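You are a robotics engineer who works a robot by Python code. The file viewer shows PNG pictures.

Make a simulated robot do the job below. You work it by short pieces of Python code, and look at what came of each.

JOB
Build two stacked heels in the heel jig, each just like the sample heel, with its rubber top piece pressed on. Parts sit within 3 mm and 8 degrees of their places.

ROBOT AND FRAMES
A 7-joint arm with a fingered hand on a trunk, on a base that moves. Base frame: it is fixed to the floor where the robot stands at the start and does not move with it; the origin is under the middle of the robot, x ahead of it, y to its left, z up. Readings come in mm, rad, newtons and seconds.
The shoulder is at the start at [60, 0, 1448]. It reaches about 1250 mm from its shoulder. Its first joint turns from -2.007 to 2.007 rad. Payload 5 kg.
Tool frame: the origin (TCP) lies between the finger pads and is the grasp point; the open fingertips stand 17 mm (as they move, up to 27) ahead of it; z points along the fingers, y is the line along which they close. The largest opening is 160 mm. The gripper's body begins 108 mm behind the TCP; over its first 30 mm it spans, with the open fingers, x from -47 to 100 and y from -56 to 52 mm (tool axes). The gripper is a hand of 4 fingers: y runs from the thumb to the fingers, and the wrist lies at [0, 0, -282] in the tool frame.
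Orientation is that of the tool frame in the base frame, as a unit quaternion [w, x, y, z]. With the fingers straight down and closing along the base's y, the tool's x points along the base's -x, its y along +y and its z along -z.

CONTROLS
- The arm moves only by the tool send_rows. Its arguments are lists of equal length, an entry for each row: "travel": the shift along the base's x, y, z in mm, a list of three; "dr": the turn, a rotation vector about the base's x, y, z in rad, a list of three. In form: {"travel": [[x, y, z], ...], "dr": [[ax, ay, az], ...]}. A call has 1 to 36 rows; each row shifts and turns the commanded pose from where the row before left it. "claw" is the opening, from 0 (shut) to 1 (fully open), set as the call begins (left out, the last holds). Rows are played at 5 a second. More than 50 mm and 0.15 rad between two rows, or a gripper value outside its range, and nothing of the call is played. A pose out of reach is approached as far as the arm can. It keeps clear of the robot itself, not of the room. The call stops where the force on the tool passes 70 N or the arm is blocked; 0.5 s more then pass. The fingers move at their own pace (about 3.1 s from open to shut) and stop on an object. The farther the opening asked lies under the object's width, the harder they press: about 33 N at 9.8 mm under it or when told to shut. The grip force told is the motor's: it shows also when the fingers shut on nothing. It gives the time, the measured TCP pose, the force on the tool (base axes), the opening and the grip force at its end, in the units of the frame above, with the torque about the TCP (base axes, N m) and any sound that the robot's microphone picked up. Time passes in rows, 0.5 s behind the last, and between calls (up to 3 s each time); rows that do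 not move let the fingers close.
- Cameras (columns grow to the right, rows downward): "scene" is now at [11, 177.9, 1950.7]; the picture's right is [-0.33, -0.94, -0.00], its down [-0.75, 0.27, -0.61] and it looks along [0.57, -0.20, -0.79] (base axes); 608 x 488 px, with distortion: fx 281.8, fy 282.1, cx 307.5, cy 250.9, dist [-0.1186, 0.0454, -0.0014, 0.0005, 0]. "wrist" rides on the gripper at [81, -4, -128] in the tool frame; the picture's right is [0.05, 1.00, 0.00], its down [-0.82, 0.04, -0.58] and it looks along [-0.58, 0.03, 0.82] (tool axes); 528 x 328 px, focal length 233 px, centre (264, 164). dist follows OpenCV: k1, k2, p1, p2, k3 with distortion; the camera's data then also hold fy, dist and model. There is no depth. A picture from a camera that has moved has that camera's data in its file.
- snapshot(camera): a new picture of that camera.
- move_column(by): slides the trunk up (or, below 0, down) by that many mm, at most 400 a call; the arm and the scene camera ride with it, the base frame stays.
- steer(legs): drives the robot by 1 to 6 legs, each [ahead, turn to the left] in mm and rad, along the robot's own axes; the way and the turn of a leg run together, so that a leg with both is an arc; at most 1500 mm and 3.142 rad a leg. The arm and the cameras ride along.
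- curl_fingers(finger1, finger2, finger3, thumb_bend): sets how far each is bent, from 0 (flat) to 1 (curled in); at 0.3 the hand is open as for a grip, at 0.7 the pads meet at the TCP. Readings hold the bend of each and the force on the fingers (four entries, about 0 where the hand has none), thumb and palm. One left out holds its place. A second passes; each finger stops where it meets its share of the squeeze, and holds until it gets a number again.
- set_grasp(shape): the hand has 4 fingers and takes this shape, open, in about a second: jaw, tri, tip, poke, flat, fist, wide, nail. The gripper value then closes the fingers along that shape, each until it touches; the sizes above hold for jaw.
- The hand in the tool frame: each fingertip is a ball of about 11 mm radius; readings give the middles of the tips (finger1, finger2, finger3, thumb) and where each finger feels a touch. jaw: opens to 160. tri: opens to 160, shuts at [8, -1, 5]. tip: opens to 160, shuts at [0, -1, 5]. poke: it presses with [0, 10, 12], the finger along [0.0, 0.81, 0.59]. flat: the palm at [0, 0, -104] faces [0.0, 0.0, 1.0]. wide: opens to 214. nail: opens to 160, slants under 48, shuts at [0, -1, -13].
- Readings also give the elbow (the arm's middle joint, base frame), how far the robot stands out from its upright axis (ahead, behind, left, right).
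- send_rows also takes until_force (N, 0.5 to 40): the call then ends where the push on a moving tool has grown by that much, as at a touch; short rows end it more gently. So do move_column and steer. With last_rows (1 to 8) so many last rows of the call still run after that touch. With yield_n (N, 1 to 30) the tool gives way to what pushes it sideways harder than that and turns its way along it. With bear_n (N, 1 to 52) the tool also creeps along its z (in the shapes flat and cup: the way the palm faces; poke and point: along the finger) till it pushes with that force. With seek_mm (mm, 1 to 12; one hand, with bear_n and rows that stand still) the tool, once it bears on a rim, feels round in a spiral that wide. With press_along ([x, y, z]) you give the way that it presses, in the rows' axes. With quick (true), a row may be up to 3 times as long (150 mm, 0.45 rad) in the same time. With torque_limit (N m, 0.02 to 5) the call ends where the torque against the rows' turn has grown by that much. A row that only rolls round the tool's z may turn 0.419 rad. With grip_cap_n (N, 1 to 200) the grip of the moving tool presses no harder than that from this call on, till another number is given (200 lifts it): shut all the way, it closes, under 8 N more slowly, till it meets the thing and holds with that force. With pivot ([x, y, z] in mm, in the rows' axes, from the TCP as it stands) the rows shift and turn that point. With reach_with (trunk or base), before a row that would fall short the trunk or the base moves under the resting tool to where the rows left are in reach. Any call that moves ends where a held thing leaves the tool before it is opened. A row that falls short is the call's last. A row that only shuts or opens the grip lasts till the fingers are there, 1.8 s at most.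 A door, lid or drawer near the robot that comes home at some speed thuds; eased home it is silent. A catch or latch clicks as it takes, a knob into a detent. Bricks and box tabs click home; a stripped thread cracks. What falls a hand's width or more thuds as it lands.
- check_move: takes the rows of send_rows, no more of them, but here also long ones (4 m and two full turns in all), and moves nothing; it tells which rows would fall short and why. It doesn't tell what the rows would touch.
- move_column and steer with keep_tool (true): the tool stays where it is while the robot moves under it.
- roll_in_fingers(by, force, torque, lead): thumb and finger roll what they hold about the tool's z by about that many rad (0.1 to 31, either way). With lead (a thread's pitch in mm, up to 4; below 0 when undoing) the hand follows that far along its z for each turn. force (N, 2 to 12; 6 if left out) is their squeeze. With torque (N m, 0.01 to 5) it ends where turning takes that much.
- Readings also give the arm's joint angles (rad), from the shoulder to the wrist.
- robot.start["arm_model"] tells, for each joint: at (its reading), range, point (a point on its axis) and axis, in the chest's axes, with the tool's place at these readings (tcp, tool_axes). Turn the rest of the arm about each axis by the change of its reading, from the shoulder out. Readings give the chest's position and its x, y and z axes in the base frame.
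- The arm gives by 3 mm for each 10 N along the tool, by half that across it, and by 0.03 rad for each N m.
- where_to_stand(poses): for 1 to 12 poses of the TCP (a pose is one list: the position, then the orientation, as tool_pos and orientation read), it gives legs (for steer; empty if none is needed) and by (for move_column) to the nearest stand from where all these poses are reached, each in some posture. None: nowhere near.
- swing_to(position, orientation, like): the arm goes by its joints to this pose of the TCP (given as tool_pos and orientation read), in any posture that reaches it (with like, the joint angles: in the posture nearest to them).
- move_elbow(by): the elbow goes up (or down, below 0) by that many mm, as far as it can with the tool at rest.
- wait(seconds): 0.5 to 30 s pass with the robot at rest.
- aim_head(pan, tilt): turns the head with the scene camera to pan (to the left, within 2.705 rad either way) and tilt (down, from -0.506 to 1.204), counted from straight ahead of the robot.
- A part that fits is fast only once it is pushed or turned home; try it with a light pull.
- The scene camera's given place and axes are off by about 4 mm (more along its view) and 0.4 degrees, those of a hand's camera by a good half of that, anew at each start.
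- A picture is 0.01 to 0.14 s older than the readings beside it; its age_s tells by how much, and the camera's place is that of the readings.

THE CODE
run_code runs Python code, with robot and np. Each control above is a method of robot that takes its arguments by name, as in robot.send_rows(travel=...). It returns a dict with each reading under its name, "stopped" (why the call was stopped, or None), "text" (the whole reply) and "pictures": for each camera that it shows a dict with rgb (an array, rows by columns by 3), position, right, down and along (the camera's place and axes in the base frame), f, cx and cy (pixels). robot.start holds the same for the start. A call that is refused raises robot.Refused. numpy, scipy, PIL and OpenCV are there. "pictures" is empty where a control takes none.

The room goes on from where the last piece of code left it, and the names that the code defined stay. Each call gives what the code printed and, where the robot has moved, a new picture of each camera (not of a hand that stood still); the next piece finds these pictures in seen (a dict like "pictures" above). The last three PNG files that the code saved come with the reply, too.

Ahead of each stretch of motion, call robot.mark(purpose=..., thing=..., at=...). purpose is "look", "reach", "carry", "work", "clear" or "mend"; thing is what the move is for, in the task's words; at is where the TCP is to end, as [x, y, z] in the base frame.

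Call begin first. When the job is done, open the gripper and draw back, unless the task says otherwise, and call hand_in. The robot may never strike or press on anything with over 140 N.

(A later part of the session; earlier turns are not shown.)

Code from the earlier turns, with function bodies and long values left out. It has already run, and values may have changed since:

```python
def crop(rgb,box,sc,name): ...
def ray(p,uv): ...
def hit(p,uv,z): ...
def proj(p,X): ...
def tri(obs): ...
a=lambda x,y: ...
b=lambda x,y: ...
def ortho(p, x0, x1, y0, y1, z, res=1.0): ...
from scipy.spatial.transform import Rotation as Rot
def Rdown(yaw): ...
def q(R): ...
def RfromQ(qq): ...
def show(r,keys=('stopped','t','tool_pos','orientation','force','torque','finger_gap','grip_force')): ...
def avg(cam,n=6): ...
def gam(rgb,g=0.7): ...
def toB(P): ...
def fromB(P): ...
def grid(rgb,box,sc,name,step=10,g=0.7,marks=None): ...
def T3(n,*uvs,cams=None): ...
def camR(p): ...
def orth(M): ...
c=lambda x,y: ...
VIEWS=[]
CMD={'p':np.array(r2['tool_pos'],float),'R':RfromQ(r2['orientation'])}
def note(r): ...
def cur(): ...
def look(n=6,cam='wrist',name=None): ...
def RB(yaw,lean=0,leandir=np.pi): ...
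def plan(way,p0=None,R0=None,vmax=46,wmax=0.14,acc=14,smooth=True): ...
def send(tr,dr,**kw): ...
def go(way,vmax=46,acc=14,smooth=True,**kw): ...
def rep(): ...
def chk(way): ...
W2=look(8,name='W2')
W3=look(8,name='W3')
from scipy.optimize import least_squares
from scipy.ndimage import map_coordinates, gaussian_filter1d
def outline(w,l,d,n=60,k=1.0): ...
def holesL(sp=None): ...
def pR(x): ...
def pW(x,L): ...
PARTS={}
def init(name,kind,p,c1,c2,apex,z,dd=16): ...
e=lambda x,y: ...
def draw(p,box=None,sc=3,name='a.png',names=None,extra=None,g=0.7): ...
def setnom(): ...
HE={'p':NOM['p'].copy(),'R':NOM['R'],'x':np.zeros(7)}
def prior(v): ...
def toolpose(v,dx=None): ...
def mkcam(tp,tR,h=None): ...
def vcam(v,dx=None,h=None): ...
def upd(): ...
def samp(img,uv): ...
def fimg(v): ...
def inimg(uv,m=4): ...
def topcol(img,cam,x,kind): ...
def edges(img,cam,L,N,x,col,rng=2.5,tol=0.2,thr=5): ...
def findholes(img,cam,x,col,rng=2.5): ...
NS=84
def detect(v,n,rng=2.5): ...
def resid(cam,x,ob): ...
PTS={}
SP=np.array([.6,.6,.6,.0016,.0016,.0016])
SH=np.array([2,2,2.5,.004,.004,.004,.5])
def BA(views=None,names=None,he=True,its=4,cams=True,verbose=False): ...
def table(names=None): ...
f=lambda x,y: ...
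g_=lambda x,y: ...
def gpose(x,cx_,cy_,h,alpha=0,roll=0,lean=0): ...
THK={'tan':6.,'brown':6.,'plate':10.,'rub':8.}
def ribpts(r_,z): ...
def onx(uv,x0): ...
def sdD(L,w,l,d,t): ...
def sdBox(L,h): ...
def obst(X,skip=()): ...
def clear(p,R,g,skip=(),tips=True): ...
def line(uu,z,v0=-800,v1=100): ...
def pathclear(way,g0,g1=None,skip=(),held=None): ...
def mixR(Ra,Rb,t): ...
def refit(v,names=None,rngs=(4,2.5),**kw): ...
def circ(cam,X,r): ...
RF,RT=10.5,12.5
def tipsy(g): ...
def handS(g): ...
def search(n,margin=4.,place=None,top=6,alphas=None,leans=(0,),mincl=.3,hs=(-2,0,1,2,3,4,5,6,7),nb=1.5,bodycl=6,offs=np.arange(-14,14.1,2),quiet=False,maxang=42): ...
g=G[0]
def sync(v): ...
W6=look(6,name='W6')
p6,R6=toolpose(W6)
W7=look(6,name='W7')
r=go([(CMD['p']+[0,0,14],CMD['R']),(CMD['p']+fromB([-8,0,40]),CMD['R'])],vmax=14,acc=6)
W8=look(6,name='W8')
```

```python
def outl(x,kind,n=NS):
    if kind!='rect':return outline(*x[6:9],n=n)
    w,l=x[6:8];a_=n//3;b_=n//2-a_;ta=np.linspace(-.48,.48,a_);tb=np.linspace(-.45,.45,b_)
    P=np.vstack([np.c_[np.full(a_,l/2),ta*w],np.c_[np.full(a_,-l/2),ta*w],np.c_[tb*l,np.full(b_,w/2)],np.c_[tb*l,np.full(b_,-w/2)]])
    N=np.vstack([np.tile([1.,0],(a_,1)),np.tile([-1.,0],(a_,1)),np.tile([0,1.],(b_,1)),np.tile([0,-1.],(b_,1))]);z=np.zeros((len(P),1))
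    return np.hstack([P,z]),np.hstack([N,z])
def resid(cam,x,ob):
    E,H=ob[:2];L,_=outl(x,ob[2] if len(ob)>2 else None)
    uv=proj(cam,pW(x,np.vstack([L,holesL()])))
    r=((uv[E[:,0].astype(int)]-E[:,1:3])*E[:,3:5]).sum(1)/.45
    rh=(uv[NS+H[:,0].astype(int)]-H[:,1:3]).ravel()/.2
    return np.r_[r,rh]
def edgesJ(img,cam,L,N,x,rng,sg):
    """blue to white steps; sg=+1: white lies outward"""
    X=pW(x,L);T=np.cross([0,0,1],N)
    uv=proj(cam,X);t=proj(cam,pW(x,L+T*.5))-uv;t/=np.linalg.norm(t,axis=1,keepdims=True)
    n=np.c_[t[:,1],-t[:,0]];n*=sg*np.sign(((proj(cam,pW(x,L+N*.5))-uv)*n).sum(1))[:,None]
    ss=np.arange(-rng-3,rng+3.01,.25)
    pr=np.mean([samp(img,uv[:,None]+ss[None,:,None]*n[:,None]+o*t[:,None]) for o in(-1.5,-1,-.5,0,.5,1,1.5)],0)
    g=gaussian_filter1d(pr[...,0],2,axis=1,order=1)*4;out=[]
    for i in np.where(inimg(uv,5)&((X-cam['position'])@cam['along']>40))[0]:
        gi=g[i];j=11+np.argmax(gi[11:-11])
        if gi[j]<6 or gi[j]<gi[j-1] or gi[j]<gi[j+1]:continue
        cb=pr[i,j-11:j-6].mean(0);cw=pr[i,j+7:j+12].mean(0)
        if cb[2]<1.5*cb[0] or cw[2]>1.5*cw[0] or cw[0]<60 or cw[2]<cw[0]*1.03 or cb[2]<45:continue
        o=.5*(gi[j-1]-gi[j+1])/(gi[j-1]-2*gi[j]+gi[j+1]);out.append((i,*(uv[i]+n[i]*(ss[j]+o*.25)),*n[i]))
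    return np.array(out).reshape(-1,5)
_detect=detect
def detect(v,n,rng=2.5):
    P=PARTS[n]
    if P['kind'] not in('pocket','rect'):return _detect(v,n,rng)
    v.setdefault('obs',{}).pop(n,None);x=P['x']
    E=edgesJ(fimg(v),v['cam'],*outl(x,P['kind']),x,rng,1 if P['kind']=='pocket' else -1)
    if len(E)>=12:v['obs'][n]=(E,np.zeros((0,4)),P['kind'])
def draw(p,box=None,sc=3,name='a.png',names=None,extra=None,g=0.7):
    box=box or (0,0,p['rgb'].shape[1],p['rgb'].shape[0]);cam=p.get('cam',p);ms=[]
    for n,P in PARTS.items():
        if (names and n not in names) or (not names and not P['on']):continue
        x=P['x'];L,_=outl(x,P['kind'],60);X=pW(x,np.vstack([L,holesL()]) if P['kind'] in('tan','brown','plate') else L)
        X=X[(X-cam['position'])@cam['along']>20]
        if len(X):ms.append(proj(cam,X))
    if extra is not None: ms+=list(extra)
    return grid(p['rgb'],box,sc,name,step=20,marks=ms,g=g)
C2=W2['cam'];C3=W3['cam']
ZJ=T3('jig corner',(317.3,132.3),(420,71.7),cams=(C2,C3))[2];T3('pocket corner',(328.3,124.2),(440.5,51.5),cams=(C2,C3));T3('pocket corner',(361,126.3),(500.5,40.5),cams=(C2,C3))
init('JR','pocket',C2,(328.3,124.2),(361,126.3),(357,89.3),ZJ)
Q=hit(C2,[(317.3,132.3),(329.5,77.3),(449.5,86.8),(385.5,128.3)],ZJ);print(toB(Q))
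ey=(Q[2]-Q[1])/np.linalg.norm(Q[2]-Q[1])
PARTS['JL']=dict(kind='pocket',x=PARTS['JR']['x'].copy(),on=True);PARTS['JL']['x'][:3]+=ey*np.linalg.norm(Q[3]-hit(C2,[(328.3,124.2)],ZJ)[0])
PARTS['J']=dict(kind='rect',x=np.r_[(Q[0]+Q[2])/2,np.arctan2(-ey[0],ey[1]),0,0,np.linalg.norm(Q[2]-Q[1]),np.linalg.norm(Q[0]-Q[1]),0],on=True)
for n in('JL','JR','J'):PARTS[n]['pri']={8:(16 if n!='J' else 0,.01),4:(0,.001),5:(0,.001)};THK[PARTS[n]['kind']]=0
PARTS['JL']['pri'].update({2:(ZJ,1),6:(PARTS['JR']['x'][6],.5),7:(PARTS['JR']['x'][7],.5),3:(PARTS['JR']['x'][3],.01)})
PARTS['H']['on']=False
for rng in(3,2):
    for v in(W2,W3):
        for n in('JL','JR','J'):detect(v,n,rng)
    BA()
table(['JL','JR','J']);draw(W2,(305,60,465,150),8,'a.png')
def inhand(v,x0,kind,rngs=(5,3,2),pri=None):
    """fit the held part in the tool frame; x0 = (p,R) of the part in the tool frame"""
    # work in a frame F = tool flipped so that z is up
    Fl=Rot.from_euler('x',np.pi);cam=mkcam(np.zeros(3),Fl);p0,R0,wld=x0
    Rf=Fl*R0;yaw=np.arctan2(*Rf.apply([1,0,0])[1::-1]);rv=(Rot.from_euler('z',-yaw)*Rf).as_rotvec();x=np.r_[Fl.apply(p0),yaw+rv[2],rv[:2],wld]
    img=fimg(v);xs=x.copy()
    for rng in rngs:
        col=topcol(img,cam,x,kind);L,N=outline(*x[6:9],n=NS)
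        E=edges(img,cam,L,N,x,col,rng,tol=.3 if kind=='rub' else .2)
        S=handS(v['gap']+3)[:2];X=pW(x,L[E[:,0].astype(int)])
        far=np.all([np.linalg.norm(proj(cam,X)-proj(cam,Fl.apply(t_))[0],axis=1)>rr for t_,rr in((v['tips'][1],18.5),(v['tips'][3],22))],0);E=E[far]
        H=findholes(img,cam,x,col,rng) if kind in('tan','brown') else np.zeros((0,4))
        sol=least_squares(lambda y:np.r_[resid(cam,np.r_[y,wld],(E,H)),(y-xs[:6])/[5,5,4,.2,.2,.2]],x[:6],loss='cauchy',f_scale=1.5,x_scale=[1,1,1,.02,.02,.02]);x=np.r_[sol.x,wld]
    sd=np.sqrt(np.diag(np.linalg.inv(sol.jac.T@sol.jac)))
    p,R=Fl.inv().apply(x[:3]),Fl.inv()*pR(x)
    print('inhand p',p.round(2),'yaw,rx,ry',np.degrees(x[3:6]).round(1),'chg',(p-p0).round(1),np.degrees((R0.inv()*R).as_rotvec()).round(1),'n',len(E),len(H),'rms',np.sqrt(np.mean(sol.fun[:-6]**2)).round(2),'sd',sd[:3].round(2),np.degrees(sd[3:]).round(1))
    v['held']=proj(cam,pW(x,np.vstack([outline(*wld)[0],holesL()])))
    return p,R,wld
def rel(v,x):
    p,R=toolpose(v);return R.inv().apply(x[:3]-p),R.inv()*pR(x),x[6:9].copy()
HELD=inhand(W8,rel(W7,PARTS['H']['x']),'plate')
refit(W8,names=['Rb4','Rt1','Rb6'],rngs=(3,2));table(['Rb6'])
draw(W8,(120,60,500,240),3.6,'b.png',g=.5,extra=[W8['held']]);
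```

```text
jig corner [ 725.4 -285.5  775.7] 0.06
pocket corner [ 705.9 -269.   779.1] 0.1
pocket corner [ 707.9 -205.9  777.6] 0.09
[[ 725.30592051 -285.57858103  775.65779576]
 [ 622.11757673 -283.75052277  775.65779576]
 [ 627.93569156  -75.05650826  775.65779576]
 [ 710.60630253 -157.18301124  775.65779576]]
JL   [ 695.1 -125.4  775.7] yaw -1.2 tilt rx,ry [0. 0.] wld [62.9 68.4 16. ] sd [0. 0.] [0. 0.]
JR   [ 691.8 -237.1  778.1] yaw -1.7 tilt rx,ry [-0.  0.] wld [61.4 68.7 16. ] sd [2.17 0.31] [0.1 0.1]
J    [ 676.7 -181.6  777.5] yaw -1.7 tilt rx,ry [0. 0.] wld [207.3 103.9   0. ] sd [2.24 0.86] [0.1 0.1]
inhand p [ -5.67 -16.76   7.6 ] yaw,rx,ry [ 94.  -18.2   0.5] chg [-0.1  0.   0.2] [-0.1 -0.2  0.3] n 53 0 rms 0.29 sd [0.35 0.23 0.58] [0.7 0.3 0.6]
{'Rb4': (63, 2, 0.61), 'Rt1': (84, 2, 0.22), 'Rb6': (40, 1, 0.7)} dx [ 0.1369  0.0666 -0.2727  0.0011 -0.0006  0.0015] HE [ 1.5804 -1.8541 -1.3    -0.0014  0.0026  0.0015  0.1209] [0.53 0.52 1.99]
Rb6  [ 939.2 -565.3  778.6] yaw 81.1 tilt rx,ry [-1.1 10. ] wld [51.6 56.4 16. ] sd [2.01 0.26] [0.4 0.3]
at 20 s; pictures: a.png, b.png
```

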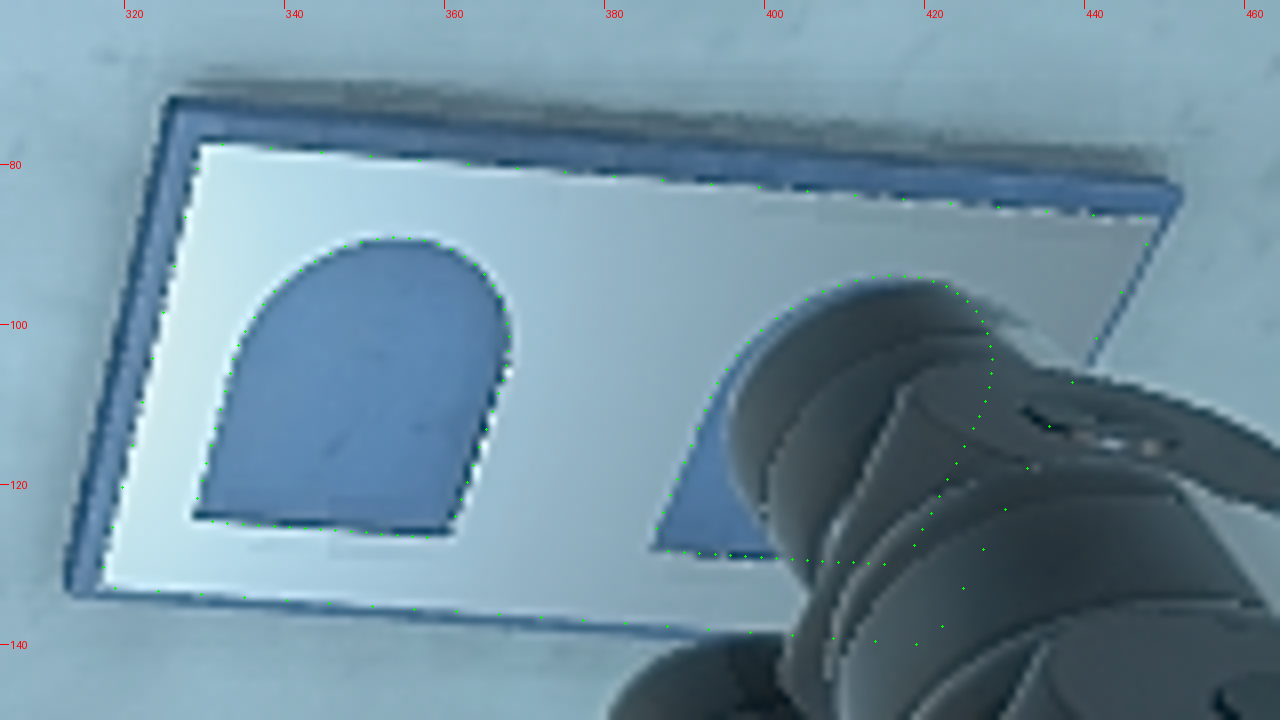

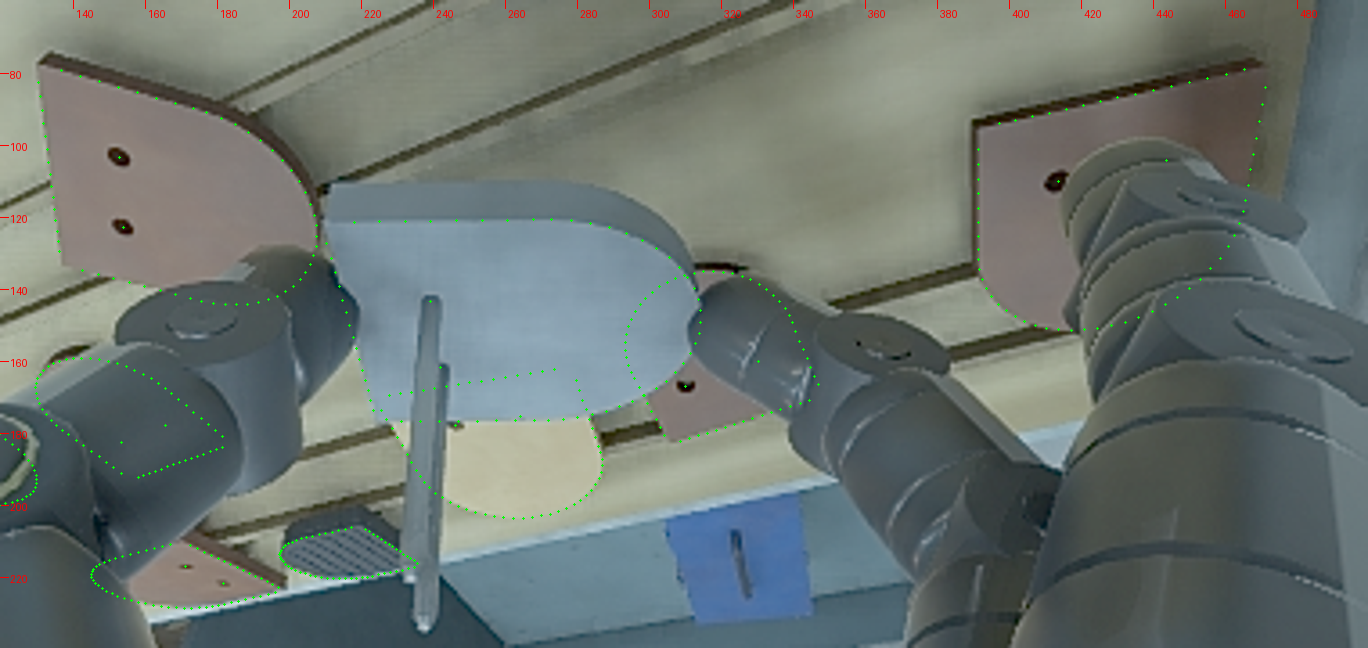

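```python
IDLE={0.03:(123.5,-14.3),0.15:(108.4,-2.3),0.23:(99.5,3.2),0.3:(90,6.1),0.45:(62,6.2)}
HS={'b':(0.03,0.3)}
def handS(g):
    yf,yt=tipsy(g);k=(g-84.5)
    f_=[(0,yf,6.3,RF),(0,61+.3*k,-21,12),(0,66-.02*k,-57,15),(0,45,-104,17)]
    t_=[(0,yt,4.2,RT),(0,-62-.31*k,-22,15),(0,-73+.03*k,-59,21),(0,-42,-110,22)]
    chains=[f_,t_];ks=sorted(IDLE)
    for b_ in HS['b']:
        y_=np.interp(b_,ks,[IDLE[k][0] for k in ks]);z_=np.interp(b_,ks,[IDLE[k][1] for k in ks]);u=min(1,(b_-.03)/.27)
        chains+=[[(sx,y_,z_,RF),(sx,102-20*u-max(0,90-y_)*.6,-38+15*u,13),(sx,78-12*u,-66+8*u,15),(sx,45,-104,17)] for sx in(30,-30)]
    S=[np.array(ch[0],float) for ch in chains]
    for ch in chains:
        ch=np.array(ch,float)
        for i in range(3):S+=[ch[i]*(1-t)+ch[i+1]*t for t in((.5,1) if i==0 else (.33,.67,1))]
    S+=[(sx,sy,z,25) for sx in(-25,25) for sy in(-32,32) for z in(-125,-160)]+[(0,0,z,52) for z in(-190,-230,-282,-330)]+[(81,-4,-135,28),(55,-4,-140,25)]
    return np.array(S,float)
_obst=obst
def obst(X,skip=()):
    o=_obst(X,tuple(skip)+('J','JL','JR'));B=toB(X);vv=B[:,1]+.027*(B[:,0]-558)
    mid=(vv>-410)&(vv<50)
    o['board']=np.where(mid,X[:,2]-764.5,o['board'])
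    x=PARTS['J']['x'];L=pR(x).inv().apply(X-x[:3]);o['jig']=np.minimum(sdBox(L+[0,0,8],np.array([x[7]/2,x[6]/2,8])),sdBox(L+[0,0,10],np.array([x[7]/2+5,x[6]/2+5,8])))
    return o
def placepose(xt,held=None):
    """tool pose that brings the held part's frame to xt (position, yaw; level)"""
    p,R,_=held or HELD;Rt=Rot.from_euler('z',xt[3])*R.inv();return np.array(xt[:3])-Rt.apply(p),Rt
def heldpts(t,held=None):
    p,R,wld=held or HELD;L,_=outline(*wld,n=28);return p+R.apply(np.vstack([L,L-[0,0,t]]))
def pocket_target(n):
    x=PARTS[n]['x'];c_=pW(x,np.array([16-x[7]/2+66.7/2-16,0,0]));return np.r_[c_[:2],PARTS['J']['x'][2]-2+9,PARTS['J']['x'][3]]
PARTS['JL']['pri']={8:(16,.01),4:(0,.001),5:(0,.001)};PARTS['JL']['x'][[2,3,6,7]]=PARTS['JR']['x'][[2,3,6,7]]
PARTS['JL']['x'][:2]=(2*pW(PARTS['J']['x'],np.array([pR(PARTS['J']['x']).inv().apply(PARTS['JR']['x'][:3]-PARTS['J']['x'][:3])[0],0,0]))-PARTS['JR']['x'][:3])[:2]
xt=pocket_target('JL');pp,pRr=placepose(xt);print(toB(xt[:3]),toB(pp))
for t_ in W8['tips']:print(toB(pp+pRr.apply(t_)).round(1))
sync(W8)
way=[(fromB([770,-470,868]),mixR(CMD['R'],pRr,.2)),(fromB([700,-260,862]),mixR(CMD['R'],pRr,.72)),(pp+[0,0,45],pRr)]
pc=pathclear(way,62,skip=('Rp',),held=heldpts(9));print(pc,len(plan(way)[0]))
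chk(way)
```

```text
[ 694.04484599 -126.98416683  784.65535208] [ 676.68755746 -133.08002434  790.33347413]
[ 574.8 -151.   779.2]
[ 635.6 -128.   784.6]
[586.2 -94.1 796.8]
[ 719.3 -135.8  785.9]
sync [-0.81 -0.91 -0.25] [ 0.0034  0.0101 -0.003 ]
[('Rb6', (29.2, 0.0)), ('sill', (29.6, 0.0)), ('Rb5', (34.0, 0.0)), ('board', (34.8, 0.0))] 22
every row is in reach
fingertips at the last pose, as now bent (base frame): [[593.0, 4.0, 824.0], [647.0, 43.0, 830.0], [590.0, 62.0, 841.0], [730.0, 56.0, 831.0]]
at 20 s; pictures: scene, wrist
```

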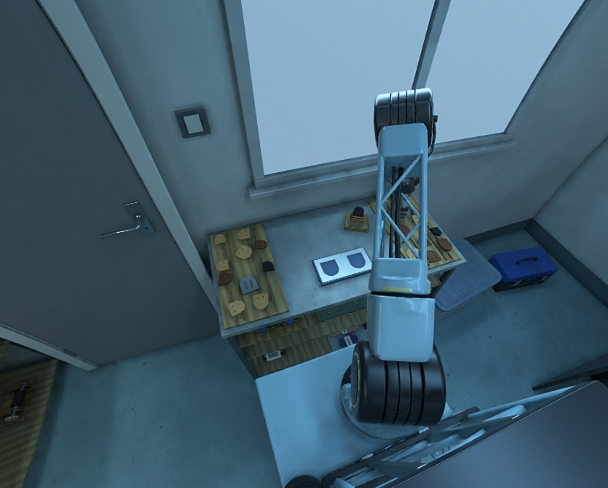

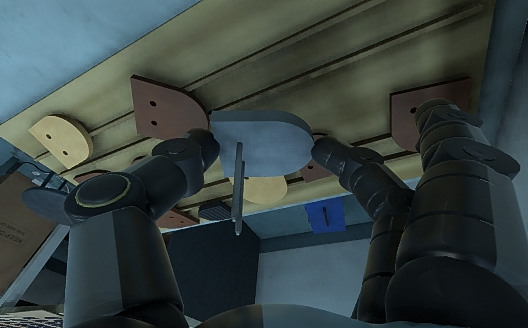

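```python
r=go(way);print(r['fingertips'],r['bend'],r['finger forces'])
W9=look(8,name='W9');upd()
HELD=inhand(W9,HELD,'plate')
refit(W9,names=['J','JL','JR'],rngs=(6,3,2));table(['J','JL','JR'])
draw(W9,None,2.6,'a.png',g=.6,extra=[W9['held']],names=['J','JL','JR']);
```

```text
B [ 676.9 -133.6  834.4] err [ 0.2 -0.5 -0.9] [ 0.    -0.003  0.001] F [0.5, -0.3, -0.5] gap 61.1 grip 9.7 j [-0.117, 0.737, -0.613, 2.194, 1.11, 0.799, 1.859] 
[[29.9, 93.5, 4.8], [1.0, 41.3, 6.3], [-30.1, 93.9, 4.4], [-0.2, -42.7, 4.1]] [0.27, 0.55, 0.27, 0.55] [0.1, 9.5, 0.1, 0.1, 9.6, 0.1]
inhand p [ -5.35 -16.76   7.99] yaw,rx,ry [ 93.4 -18.9   0.1] chg [ 0.3 -0.   0.4] [-0.7 -0.2 -0.7] n 52 0 rms 0.49 sd [0.57 0.34 1.04] [0.9 0.4 0.7]
{'J': (16, 0, 0.12), 'JL': (32, 0, 0.13)} dx [ 0.0737  0.0176 -0.0054 -0.0001 -0.0001 -0.0003] HE [ 1.639  -1.9508 -1.0046 -0.0013  0.0026  0.0011  0.1236] [0.5  0.37 1.75]
J    [ 676.4 -181.6  777.4] yaw -1.6 tilt rx,ry [0. 0.] wld [207.3 103.9   0. ] sd [1.97 0.81] [0.1 0.1]
JL   [ 694.5 -127.3  777.9] yaw -0.9 tilt rx,ry [ 0. -0.] wld [61.8 68.5 16. ] sd [13.54  5.44] [0.1 0.1]
JR   [ 691.6 -237.1  778. ] yaw -1.6 tilt rx,ry [-0.  0.] wld [61.4 68.8 16. ] sd [1.96 0.31] [0.1 0.1]
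at 25 s; pictures: scene, wrist, a.png
```

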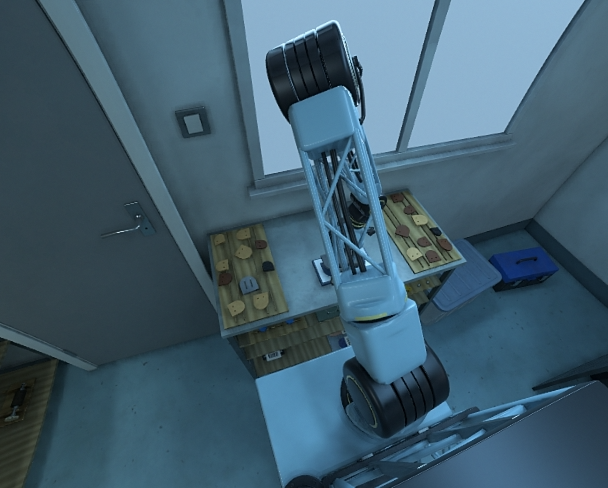

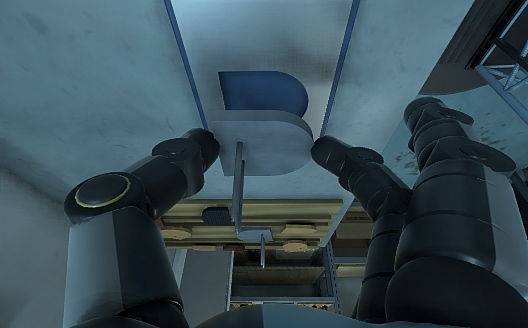

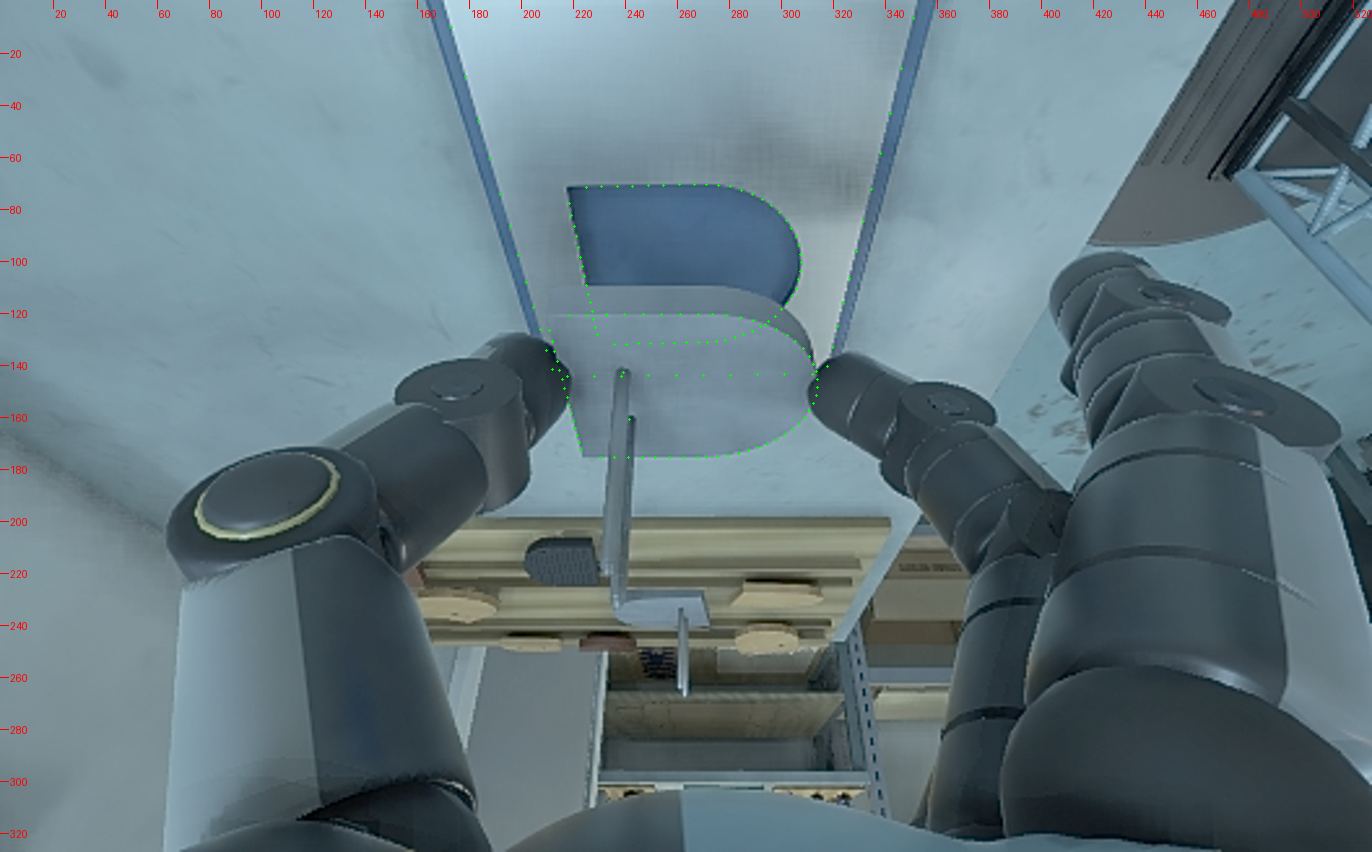

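```python
H8=inhand(W8,HELD,'plate')
HELD=(.7*H8[0]+.3*HELD[0],mixR(H8[1],HELD[1],.3),H8[2])
xr=PARTS['JR']['x'];PARTS['JL']['pri'].update({2:(xr[2],.3),6:(61.6,.15),7:(68.7,.15),3:(PARTS['J']['x'][3],.002)})
refit(W9,names=['J','JL','JR'],rngs=(2,2));table(['J','JL','JR'])
xt=pocket_target('JL');pp,pRr=placepose(xt);print(toB(xt[:3]),toB(pp))
sync(W9)
r=go([(pp+[0,0,16],pRr)],vmax=16,acc=8)
r=go([(pp+[0,0,0],pRr)],vmax=3,acc=3,until_force=2);print(r['text'])
W10=look(8,name='W10');upd();H10=inhand(W10,HELD,'plate');refit(W10,names=['J','JL','JR'],rngs=(2,2))
p,R=toolpose(W10);xh=p+R.apply(HELD[0]);print('plate vs target',toB(xh-xt[:3]),np.degrees((R*HELD[1]*Rot.from_euler('z',-xt[3])).as_rotvec()))
draw(W10,(150,60,370,240),6,'a.png',g=.6,extra=[W10['held']],names=['J','JL','JR']);
```

```text
inhand p [ -5.6  -16.81   7.84] yaw,rx,ry [ 94.  -18.2   0.5] chg [-0.2 -0.1 -0.1] [0.7 0.2 0.7] n 53 0 rms 0.29 sd [0.35 0.23 0.58] [0.7 0.3 0.6]
{'J': (17, 0, 0.12), 'JL': (33, 0, 0.15)} dx [ 0.0905  0.0216  0.0222 -0.0001 -0.0002 -0.0003] HE [ 1.5939 -1.9266 -1.3399 -0.0013  0.0026  0.0011  0.1127] [0.47 0.36 0.78]
J    [ 676.4 -181.6  777.7] yaw -1.6 tilt rx,ry [0. 0.] wld [207.3 103.9   0. ] sd [0.93 0.8 ] [0.1 0.1]
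JL   [ 694.7 -127.5  778. ] yaw -1.6 tilt rx,ry [0. 0.] wld [61.6 68.7 16. ] sd [0.3  0.15] [0.1 0.1]
JR   [ 691.6 -237.1  778.3] yaw -1.6 tilt rx,ry [-0.  0.] wld [61.4 68.8 16. ] sd [1.15 0.31] [0.1 0.1]
[ 693.66212584 -127.46905621  784.72735656] [ 676.30920225 -133.61875117  790.71931834]
sync [-0.3  -0.6  -0.65] [ 0.0014 -0.0039  0.0005]
B [ 676.1 -132.1  807. ] err [-0.3  1.5  0.3] [-0.002  0.004  0.002] F [0.9, -0.2, 0.4] gap 61.1 grip 10.6 j [-0.098, 0.794, -0.588, 2.178, 1.157, 0.792, 1.817] 
STOPPED stopped in row 5: the force on the tool changed by as much as was asked; the commanded pose now lies on the row's line, as far along as the tool got
B [ 677.1 -130.8  798.6] err [0. 0. 0.] [0. 0. 0.] F [-0.1, 0.0, 0.1] gap 61.1 grip 10.2 j [-0.089, 0.808, -0.572, 2.176, 1.178, 0.78, 1.799] 
t: 27.8
tool_pos: [687.9, 49.0, 798.6]
orientation: [-0.097, 0.753, -0.638, -0.126]
force: [-0.1, 0.0, 0.1]
torque: [0.05, -0.05, 0.0]
finger_gap: 61.1
grip_force: 10.2
shape: tip
bend: [0.27, 0.55, 0.27, 0.55]
finger forces: [0.1, 9.8, 0.0, 0.0, 10.9, 0.1]
fingertips: [[29.9, 93.5, 4.8], [1.0, 41.3, 6.3], [-30.1, 93.9, 4.4], [-0.2, -42.7, 4.1]]
touch: [-, [0.3, 33.9, 8.5], -, [2.3, -34.1, 6.9]]
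joint angles: [-0.089, 0.808, -0.572, 2.176, 1.178, 0.78, 1.799]
elbow: [567.4, 140.3, 1468.8]
joints allow a turn about the tool's z of: [1.222, -6.283]
trunk travel left (down, up): [-504.0, 486.0]
robot x, y, heading: [135.9, 20.9, 0.259]
stands out: [630.0, 310.0, 350.0, 350.0]
chest position: [138.2, 18.2, 1149.7]
chest axes: [[0.9665, 0.2568, -0.0001], [-0.2568, 0.9665, 0.0], [0.0001, 0.0, 1.0]]
head pan, tilt: [-0.34, 0.918]
stopped in row 5: the force on the tool changed by as much as was asked; the commanded pose now lies on the row's line, as far along as the tool got
inhand p [ -5.37 -16.58   8.11] yaw,rx,ry [ 93.1 -18.9  -0.1] chg [0.2 0.2 0.2] [-0.5 -0.2 -0.8] n 58 0 rms 0.38 sd [0.28 0.12 0.44] [0.4 0.2 0.4]
{'J': (13, 0, 0.17)} dx [-0.0804 -0.2064 -0.4421  0.     -0.     -0.    ] HE [ 1.7051 -1.9225 -1.28   -0.0015  0.0027  0.0012  0.0797] [0.45 0.34 0.74]
plate vs target [0.46485209 1.76603682 7.50721376] [-0.1064192  0.0228325 -0.0923393]
at 28 s; pictures: scene, wrist, a.png
```

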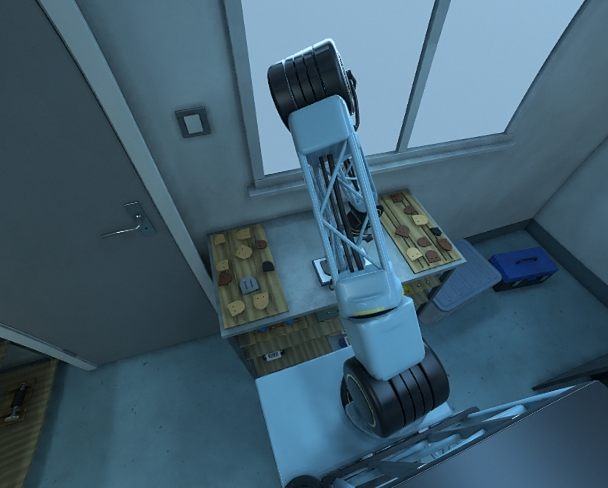

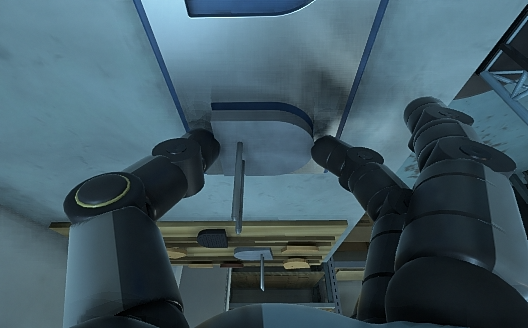

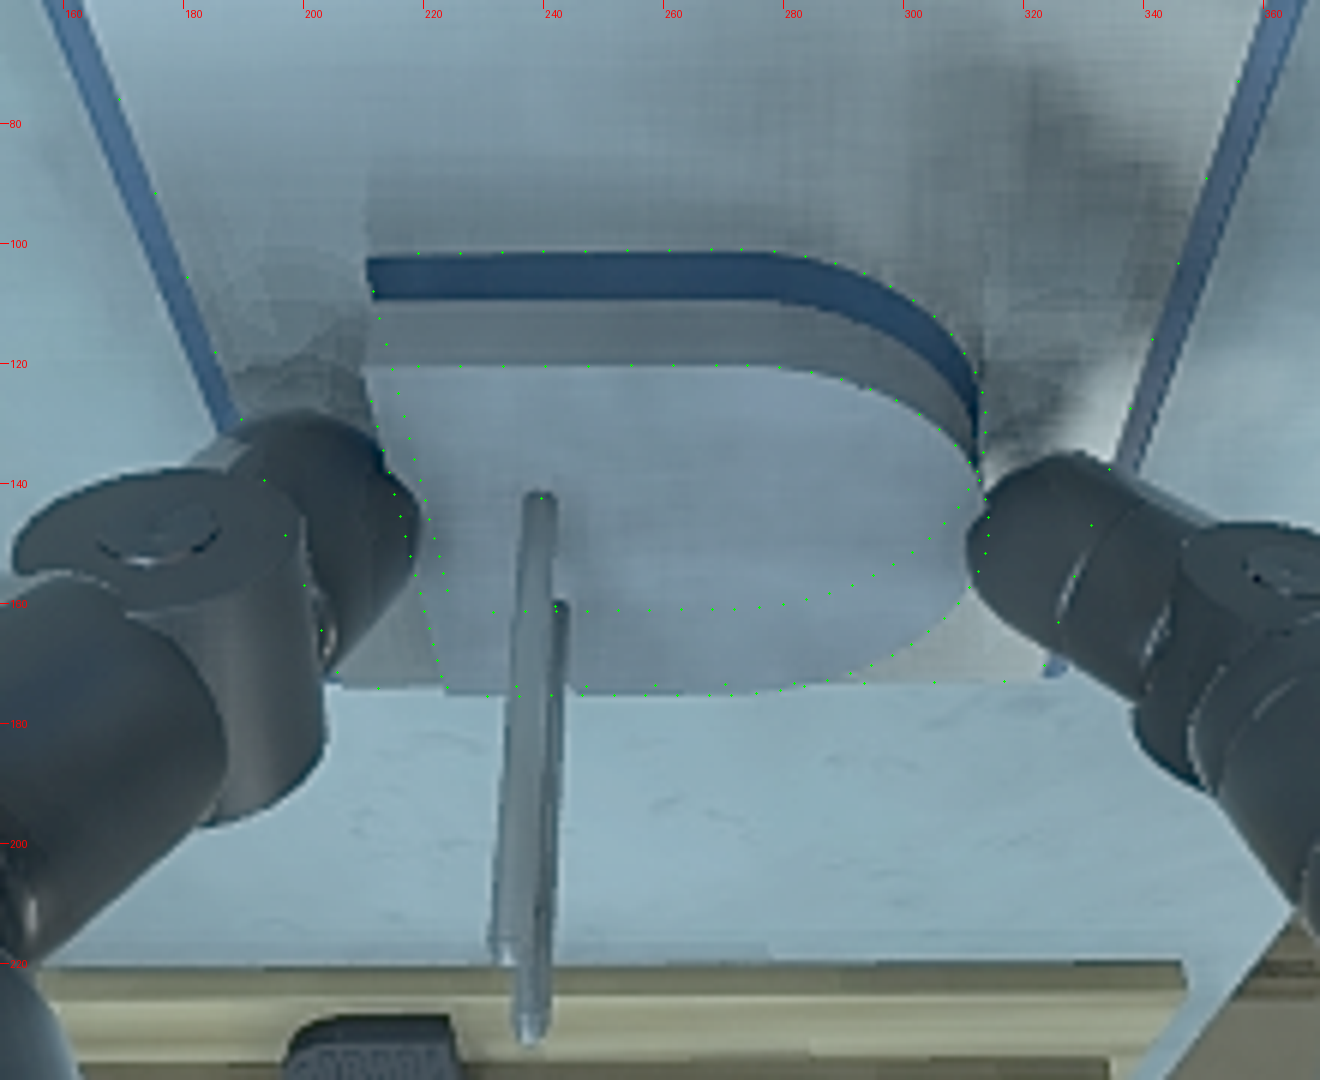

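```python
TIES=[]
def BA(views=None,names=None,he=True,its=4,cams=True,verbose=False):
    views=VIEWS if views is None else views
    names=[n for n in (names or PARTS) if any(n in v.get('obs',{}) for v in views)]
    pn=[n for n in PTS if any(n in v.get('pobs',{}) for v in views)] if cams else []
    nv=len(views);oP=7+6*nv;oX=oP+9*len(names);nn=oX+3*len(pn)
    eps6=np.array([.01]*3+[1e-5]*3);eps7=np.r_[eps6,.01];eps9=np.r_[eps6,.01,.01,.01]
    for it in range(its):
        A=np.zeros((nn,nn));b_=np.zeros(nn);cost=0;cnt=0
        def add(idx,J,r,rob=True):
            w=1/(1+(r/1.5)**2)**2 if rob else np.ones(len(r))
            if rob and it==0 and its>2: w=1/(1+(r/3)**2)
            A[np.ix_(idx,idx)]+=J.T@(J*w[:,None]);b_[idx]-=J.T@(w*r)
        add(np.arange(7),np.diag(1/SH*(1 if he else 1e5)),(HE['x']-HE.get('mu',0))/SH*(1 if he else 0),False)
        for k,v in enumerate(views):
            iv=7+6*k+np.arange(6);sp=SP*v.get('loose',1)
            add(iv,np.diag(1/sp*(1 if cams else 1e5)),v['dx']/sp*(1 if cams else 0),False)
            c0=vcam(v);cs=[vcam(v,h=HE['x']+np.eye(7)[j]*eps7[j]) for j in range(7)]+[vcam(v,dx=v['dx']+np.eye(6)[j]*eps6[j]) for j in range(6)]
            ec=np.r_[eps7,eps6]
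            for m,n in enumerate(names):
                if n not in v.get('obs',{}):continue
                x=PARTS[n]['x'];ob=v['obs'][n];E,H=ob[:2];kd=ob[2] if len(ob)>2 else None
                ie=E[:,0].astype(int);ih=NS+H[:,0].astype(int)
                def WP(x): return pW(x,np.vstack([outl(x,kd)[0],holesL()]))
                def rs(c_,X):
                    uv=proj(c_,X);return np.r_[((uv[ie]-E[:,1:3])*E[:,3:5]).sum(1)/.45,(uv[ih]-H[:,1:3]).ravel()/.2]
                X0=WP(x);r0=rs(c0,X0)
                J=np.stack([(rs(c_,X0)-r0)/ec[j] for j,c_ in enumerate(cs)]+[(rs(c0,WP(x+np.eye(9)[j]*eps9[j]))-r0)/eps9[j] for j in range(9)],1)
                add(np.r_[np.arange(7),iv,oP+9*m+np.arange(9)],J,r0);cost+=np.minimum(r0**2,9).sum();cnt+=len(r0)
            for m,n in enumerate(pn):
                if n not in v.get('pobs',{}):continue
                uv,sg=v['pobs'][n];X=PTS[n];f_=lambda c_,X:(proj(c_,X)[0]-uv)/sg;r0=f_(c0,X)
                J=np.stack([(f_(c_,X)-r0)/ec[j] for j,c_ in enumerate(cs)]+[(f_(c0,X+np.eye(3)[j]*.01)-r0)/.01 for j in range(3)],1)
                add(np.r_[np.arange(7),iv,oX+3*m+np.arange(3)],J,r0)
        for m,n in enumerate(names):
            P=PARTS[n];x=P['x'];mu=x.copy();sg=np.array([30,30,30,.5,.2,.2,10,10,5.]);mu[4:6]=0
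            for j,(val,sd) in P.get('pri',{}).items():mu[j]=val;sg[j]=sd
            add(oP+9*m+np.arange(9),np.diag(1/sg),(x-mu)/sg,False)
        for na,nb,j,off,sd in TIES:
            r_=np.array([(PARTS[na]['x'][j]-PARTS[nb]['x'][j]-off)/sd])
            if na in names and nb in names:add(np.array([oP+9*names.index(na)+j,oP+9*names.index(nb)+j]),np.array([[1/sd,-1/sd]]),r_,False)
            elif na in names:add(np.array([oP+9*names.index(na)+j]),np.array([[1/sd]]),r_,False)
        for m,n in enumerate(pn): add(oX+3*m+np.arange(3),np.eye(3)/30,np.zeros(3),False)
        d=np.linalg.solve(A,b_)
        HE['x']=HE['x']+d[:7]
        for k,v in enumerate(views):v['dx']=v['dx']+d[7+6*k:13+6*k]
        for m,n in enumerate(names):PARTS[n]['x']=PARTS[n]['x']+d[oP+9*m:oP+9*m+9]
        for m,n in enumerate(pn):PTS[n]=PTS[n]+d[oX+3*m:oX+3*m+3]
    C=np.sqrt(np.diag(np.linalg.inv(A)))
    if he:HE['sd']=C[:7]
    for m,n in enumerate(names):PARTS[n]['sd']=C[oP+9*m:oP+9*m+9]
    for k,v in enumerate(views):v['sd']=C[7+6*k:13+6*k]
    for v in VIEWS:v['cam']=vcam(v)
    if verbose:print('rms',np.sqrt(cost/max(cnt,1)).round(2),cnt,'HE',HE['x'].round(4),HE['sd'].round(4))
for n in('JL','JR'):
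    PARTS[n]['pri']={8:(16,.01),4:(0,.001),5:(0,.001)};TIES+=[(n,'J',2,0,.1),(n,'J',3,0,.001)]
TIES+=[('JL','JR',6,0,.03),('JL','JR',7,0,.03)]
def edgesJ(img,cam,L,N,x,rng,sg):
    X=pW(x,L);T=np.cross([0,0,1],N)
    uv=proj(cam,X);t=proj(cam,pW(x,L+T*.5))-uv;t/=np.linalg.norm(t,axis=1,keepdims=True)
    n=np.c_[t[:,1],-t[:,0]];n*=sg*np.sign(((proj(cam,pW(x,L+N*.5))-uv)*n).sum(1))[:,None]
    ss=np.arange(-rng-3,rng+3.01,.25)
    pr=np.mean([samp(img,uv[:,None]+ss[None,:,None]*n[:,None]+o*t[:,None]) for o in(-1.5,-1,-.5,0,.5,1,1.5)],0)
    g=gaussian_filter1d(pr[...,0],2,axis=1,order=1)*4;out=[]
    for i in np.where(inimg(uv,4)&((X-cam['position'])@cam['along']>40))[0]:
        gi=g[i];j=11+np.argmax(gi[11:-11])
        if gi[j]<4 or gi[j]<gi[j-1] or gi[j]<gi[j+1]:continue
        cb=pr[i,j-11:j-5].mean(0);cw=pr[i,j+7:j+12].mean(0)
        if cb[2]<1.75*cb[0] or cw[2]/cw[0]>min(1.75,.8*cb[2]/max(cb[0],1)) or cw[0]<30 or cw[2]<cw[0]*1.03 or cb[2]<25:continue
        o=.5*(gi[j-1]-gi[j+1])/(gi[j-1]-2*gi[j]+gi[j+1]);out.append((i,*(uv[i]+n[i]*(ss[j]+o*.25)),*n[i]))
    return np.array(out).reshape(-1,5)
print(W10['rgb'][[106,97,114,130],255],W10['rgb'][90,[171,176,165]])
for rng in(2.5,2):
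    for v in(W2,W3,W9,W10):
        for n in('J','JL','JR'):detect(v,n,rng)
    BA(verbose=True)
print([{n:len(v['obs'][n][0]) for n in('J','JL','JR') if n in v['obs']} for v in(W2,W3,W9,W10)]);table(['J','JL','JR']);print(W10['dx'],W10['sd'])
H8=inhand(W8,HELD,'plate');H10=inhand(W10,HELD,'plate')
xt=pocket_target('JL');p,R=toolpose(W10)
for Hh in(H8,H10):print('plate vs target',toB(p+R.apply(Hh[0])-xt[:3]),np.degrees((R*Hh[1]*Rot.from_euler('z',-xt[3])).as_rotvec()))
draw(W10,(150,0,370,240),5,'a.png',g=.6,extra=[W10['held']]+[W10['obs'][n][0][:,1:3] for n in('J','JL','JR') if n in W10['obs']],names=['Sr']);
```

```text
[[ 14  31  52]
 [ 54  74  84]
 [ 43  58  69]
 [ 70  97 114]] [[ 33  60  94]
 [ 70  95 111]
 [ 74 104 119]]
rms 0.72 4833 HE [ 1.6049 -1.8274 -1.222  -0.001   0.0026  0.0012  0.158 ] [0.4624 0.3236 1.6003 0.001  0.0009 0.0011 0.3339]
rms 0.72 4831 HE [ 1.5994 -1.8191 -1.2387 -0.001   0.0026  0.0012  0.1558] [0.4625 0.3235 1.6003 0.001  0.0009 0.0011 0.334 ]
[{'J': 45, 'JL': 34, 'JR': 84}, {'J': 24, 'JR': 47}, {'J': 30, 'JL': 50}, {'J': 23, 'JL': 30, 'JR': 20}]
J    [ 676.4 -181.8  778.2] yaw -1.7 tilt rx,ry [0. 0.] wld [207.4 103.8   0. ] sd [1.73 9.86] [0.1 0.1]
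JL   [ 694.8 -127.4  778.2] yaw -1.7 tilt rx,ry [0. 0.] wld [61.6 68.7 16. ] sd [1.73 0.19] [0.1 0.1]
JR   [ 691.7 -237.   778.1] yaw -1.7 tilt rx,ry [-0. -0.] wld [61.6 68.7 16. ] sd [1.73 0.19] [0.1 0.1]
[-0.11249411 -0.22773246 -0.35444802  0.00011721 -0.00012337 -0.00028756] [0.39917516 0.39877277 0.38365221 0.00150843 0.00150128 0.00123478]
inhand p [ -5.65 -16.74   7.62] yaw,rx,ry [ 94.  -18.2   0.5] chg [-0.1  0.1 -0.3] [0.2 0.  0.2] n 53 0 rms 0.29 sd [0.35 0.23 0.58] [0.7 0.3 0.6]
inhand p [ -5.39 -16.53   8.23] yaw,rx,ry [ 93.1 -18.9  -0.1] chg [0.1 0.3 0.3] [-0.5 -0.2 -0.8] n 58 0 rms 0.39 sd [0.28 0.12 0.44] [0.4 0.2 0.4]
plate vs target [0.24175462 1.71013232 7.46205872] [0.10617859 0.10358468 0.15566423]
plate vs target [0.01447018 1.66787721 6.80770356] [-0.50124358 -0.32094457 -0.83638953]
at 28 s; pictures: a.png
```

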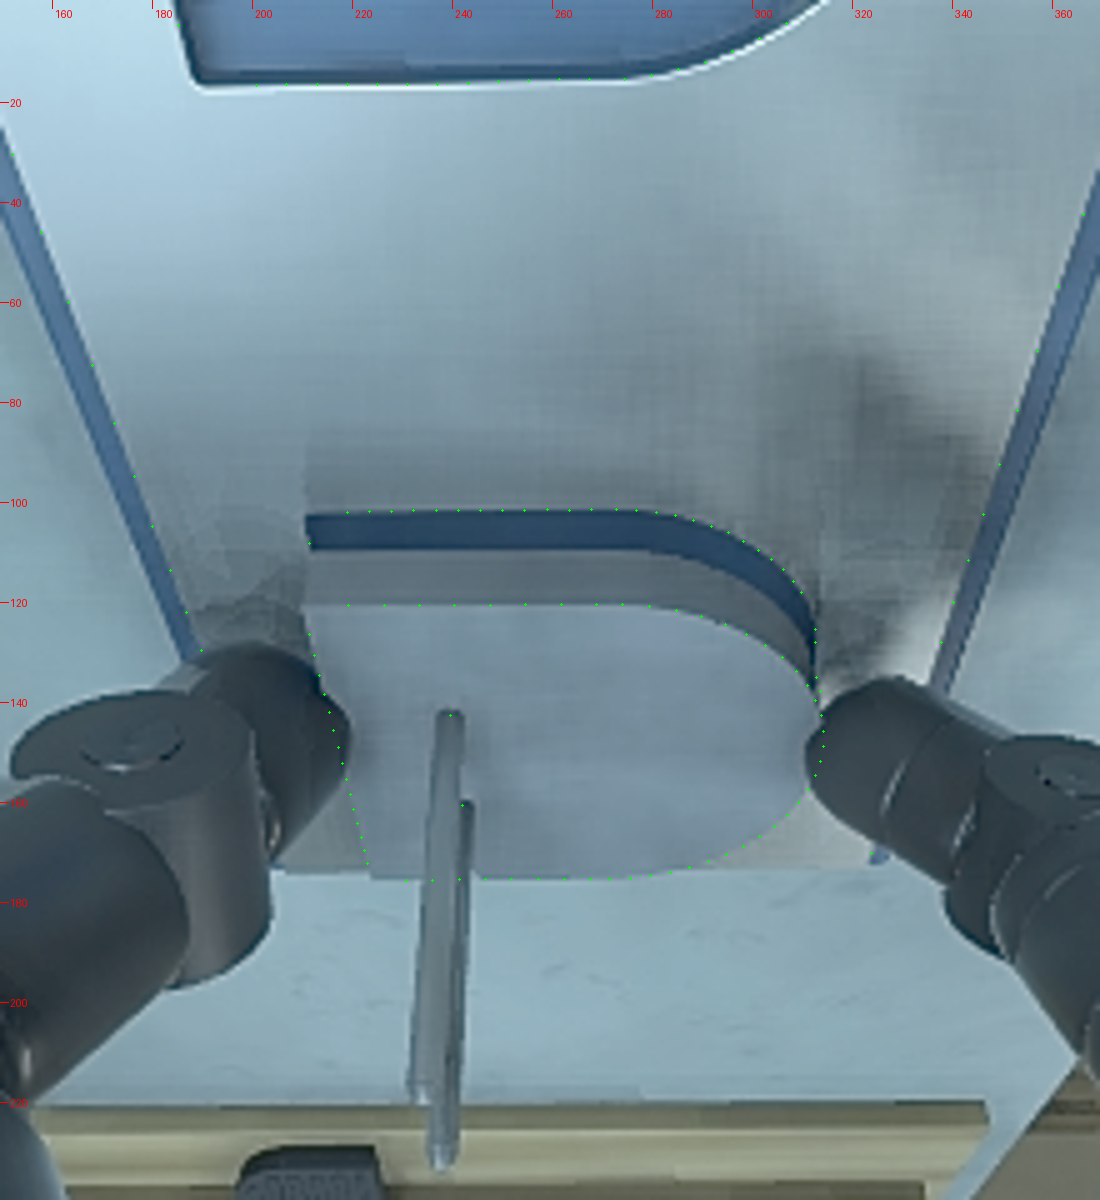

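```python
HELD=(.5*H8[0]+.5*H10[0],mixR(H8[1],H10[1],.5),H8[2])
pp,pRr=placepose(xt);sync(W10)
r=go([(pp+[0,0,6.5],pRr)],vmax=3,acc=3)
r=go([(pp+[0,0,1],pRr)],vmax=1.5,acc=1.5,until_force=3);print(r['finger forces'],r['touch'],r['fingertips'])
W11=look(8,name='W11');W11['loose']=1;upd();H11=inhand(W11,HELD,'plate');refit(W11,names=['J','JL','JR'],rngs=(2.5,2))
xt=pocket_target('JL');p,R=toolpose(W11)
for Hh in(HELD,H11):print('plate vs target',toB(p+R.apply(Hh[0])-xt[:3]),np.degrees((R*Hh[1]*Rot.from_euler('z',-xt[3])).as_rotvec()))
draw(W11,(150,60,370,240),6,'a.png',g=.6,extra=[W11['held']],names=['J','JL','JR']);
```

```text
sync [-0.38 -0.98 -0.26] [0.0002 0.001  0.0001]
B [ 675.1 -133.5  798.9] err [-1.6  0.1  1.2] [ 0.004 -0.002  0.004] F [0.3, 0.8, 0.3] gap 61.1 grip 9.7 j [-0.079, 0.812, -0.571, 2.171, 1.175, 0.789, 1.785] 
STOPPED stopped in row 2: the force on the tool changed by as much as was asked; the commanded pose now lies on the row's line, as far along as the tool got
B [ 676.9 -133.9  798.2] err [0. 0. 0.] [0. 0. 0.] F [0.2, -0.9, 1.8] gap 61.1 grip 10.2 j [-0.08, 0.81, -0.571, 2.173, 1.176, 0.784, 1.789] 
[0.0, 9.6, 0.1, 0.0, 10.9, 0.0] [None, [0.3, 33.9, 8.3], None, [1.3, -34.7, 6.6]] [[29.9, 93.5, 4.8], [1.0, 41.3, 6.3], [-30.1, 93.9, 4.4], [-0.2, -42.7, 4.1]]
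inhand p [ -5.55 -16.53   8.45] yaw,rx,ry [ 93.1 -18.7  -0.1] chg [-0.   0.1  0.5] [-0.2 -0.2 -0.5] n 57 0 rms 0.85 sd [0.3  0.13 0.48] [0.4 0.3 0.4]
{'J': (22, 0, 0.2), 'JL': (26, 0, 0.27), 'JR': (23, 0, 0.38)} dx [-0.017  -0.525  -0.1938  0.0001 -0.0004 -0.0005] HE [ 1.6427 -1.7401 -1.5919 -0.0009  0.0025  0.0013  0.1676] [0.46 0.31 1.58]
plate vs target [ 0.37084812 -1.09611266  6.65927502] [-0.00772479 -0.14093103 -0.01636352]
plate vs target [ 0.27635533 -0.89091933  6.16886344] [-0.12463018 -0.33347995 -0.48254654]
at 29 s; pictures: scene, wrist, a.png
```

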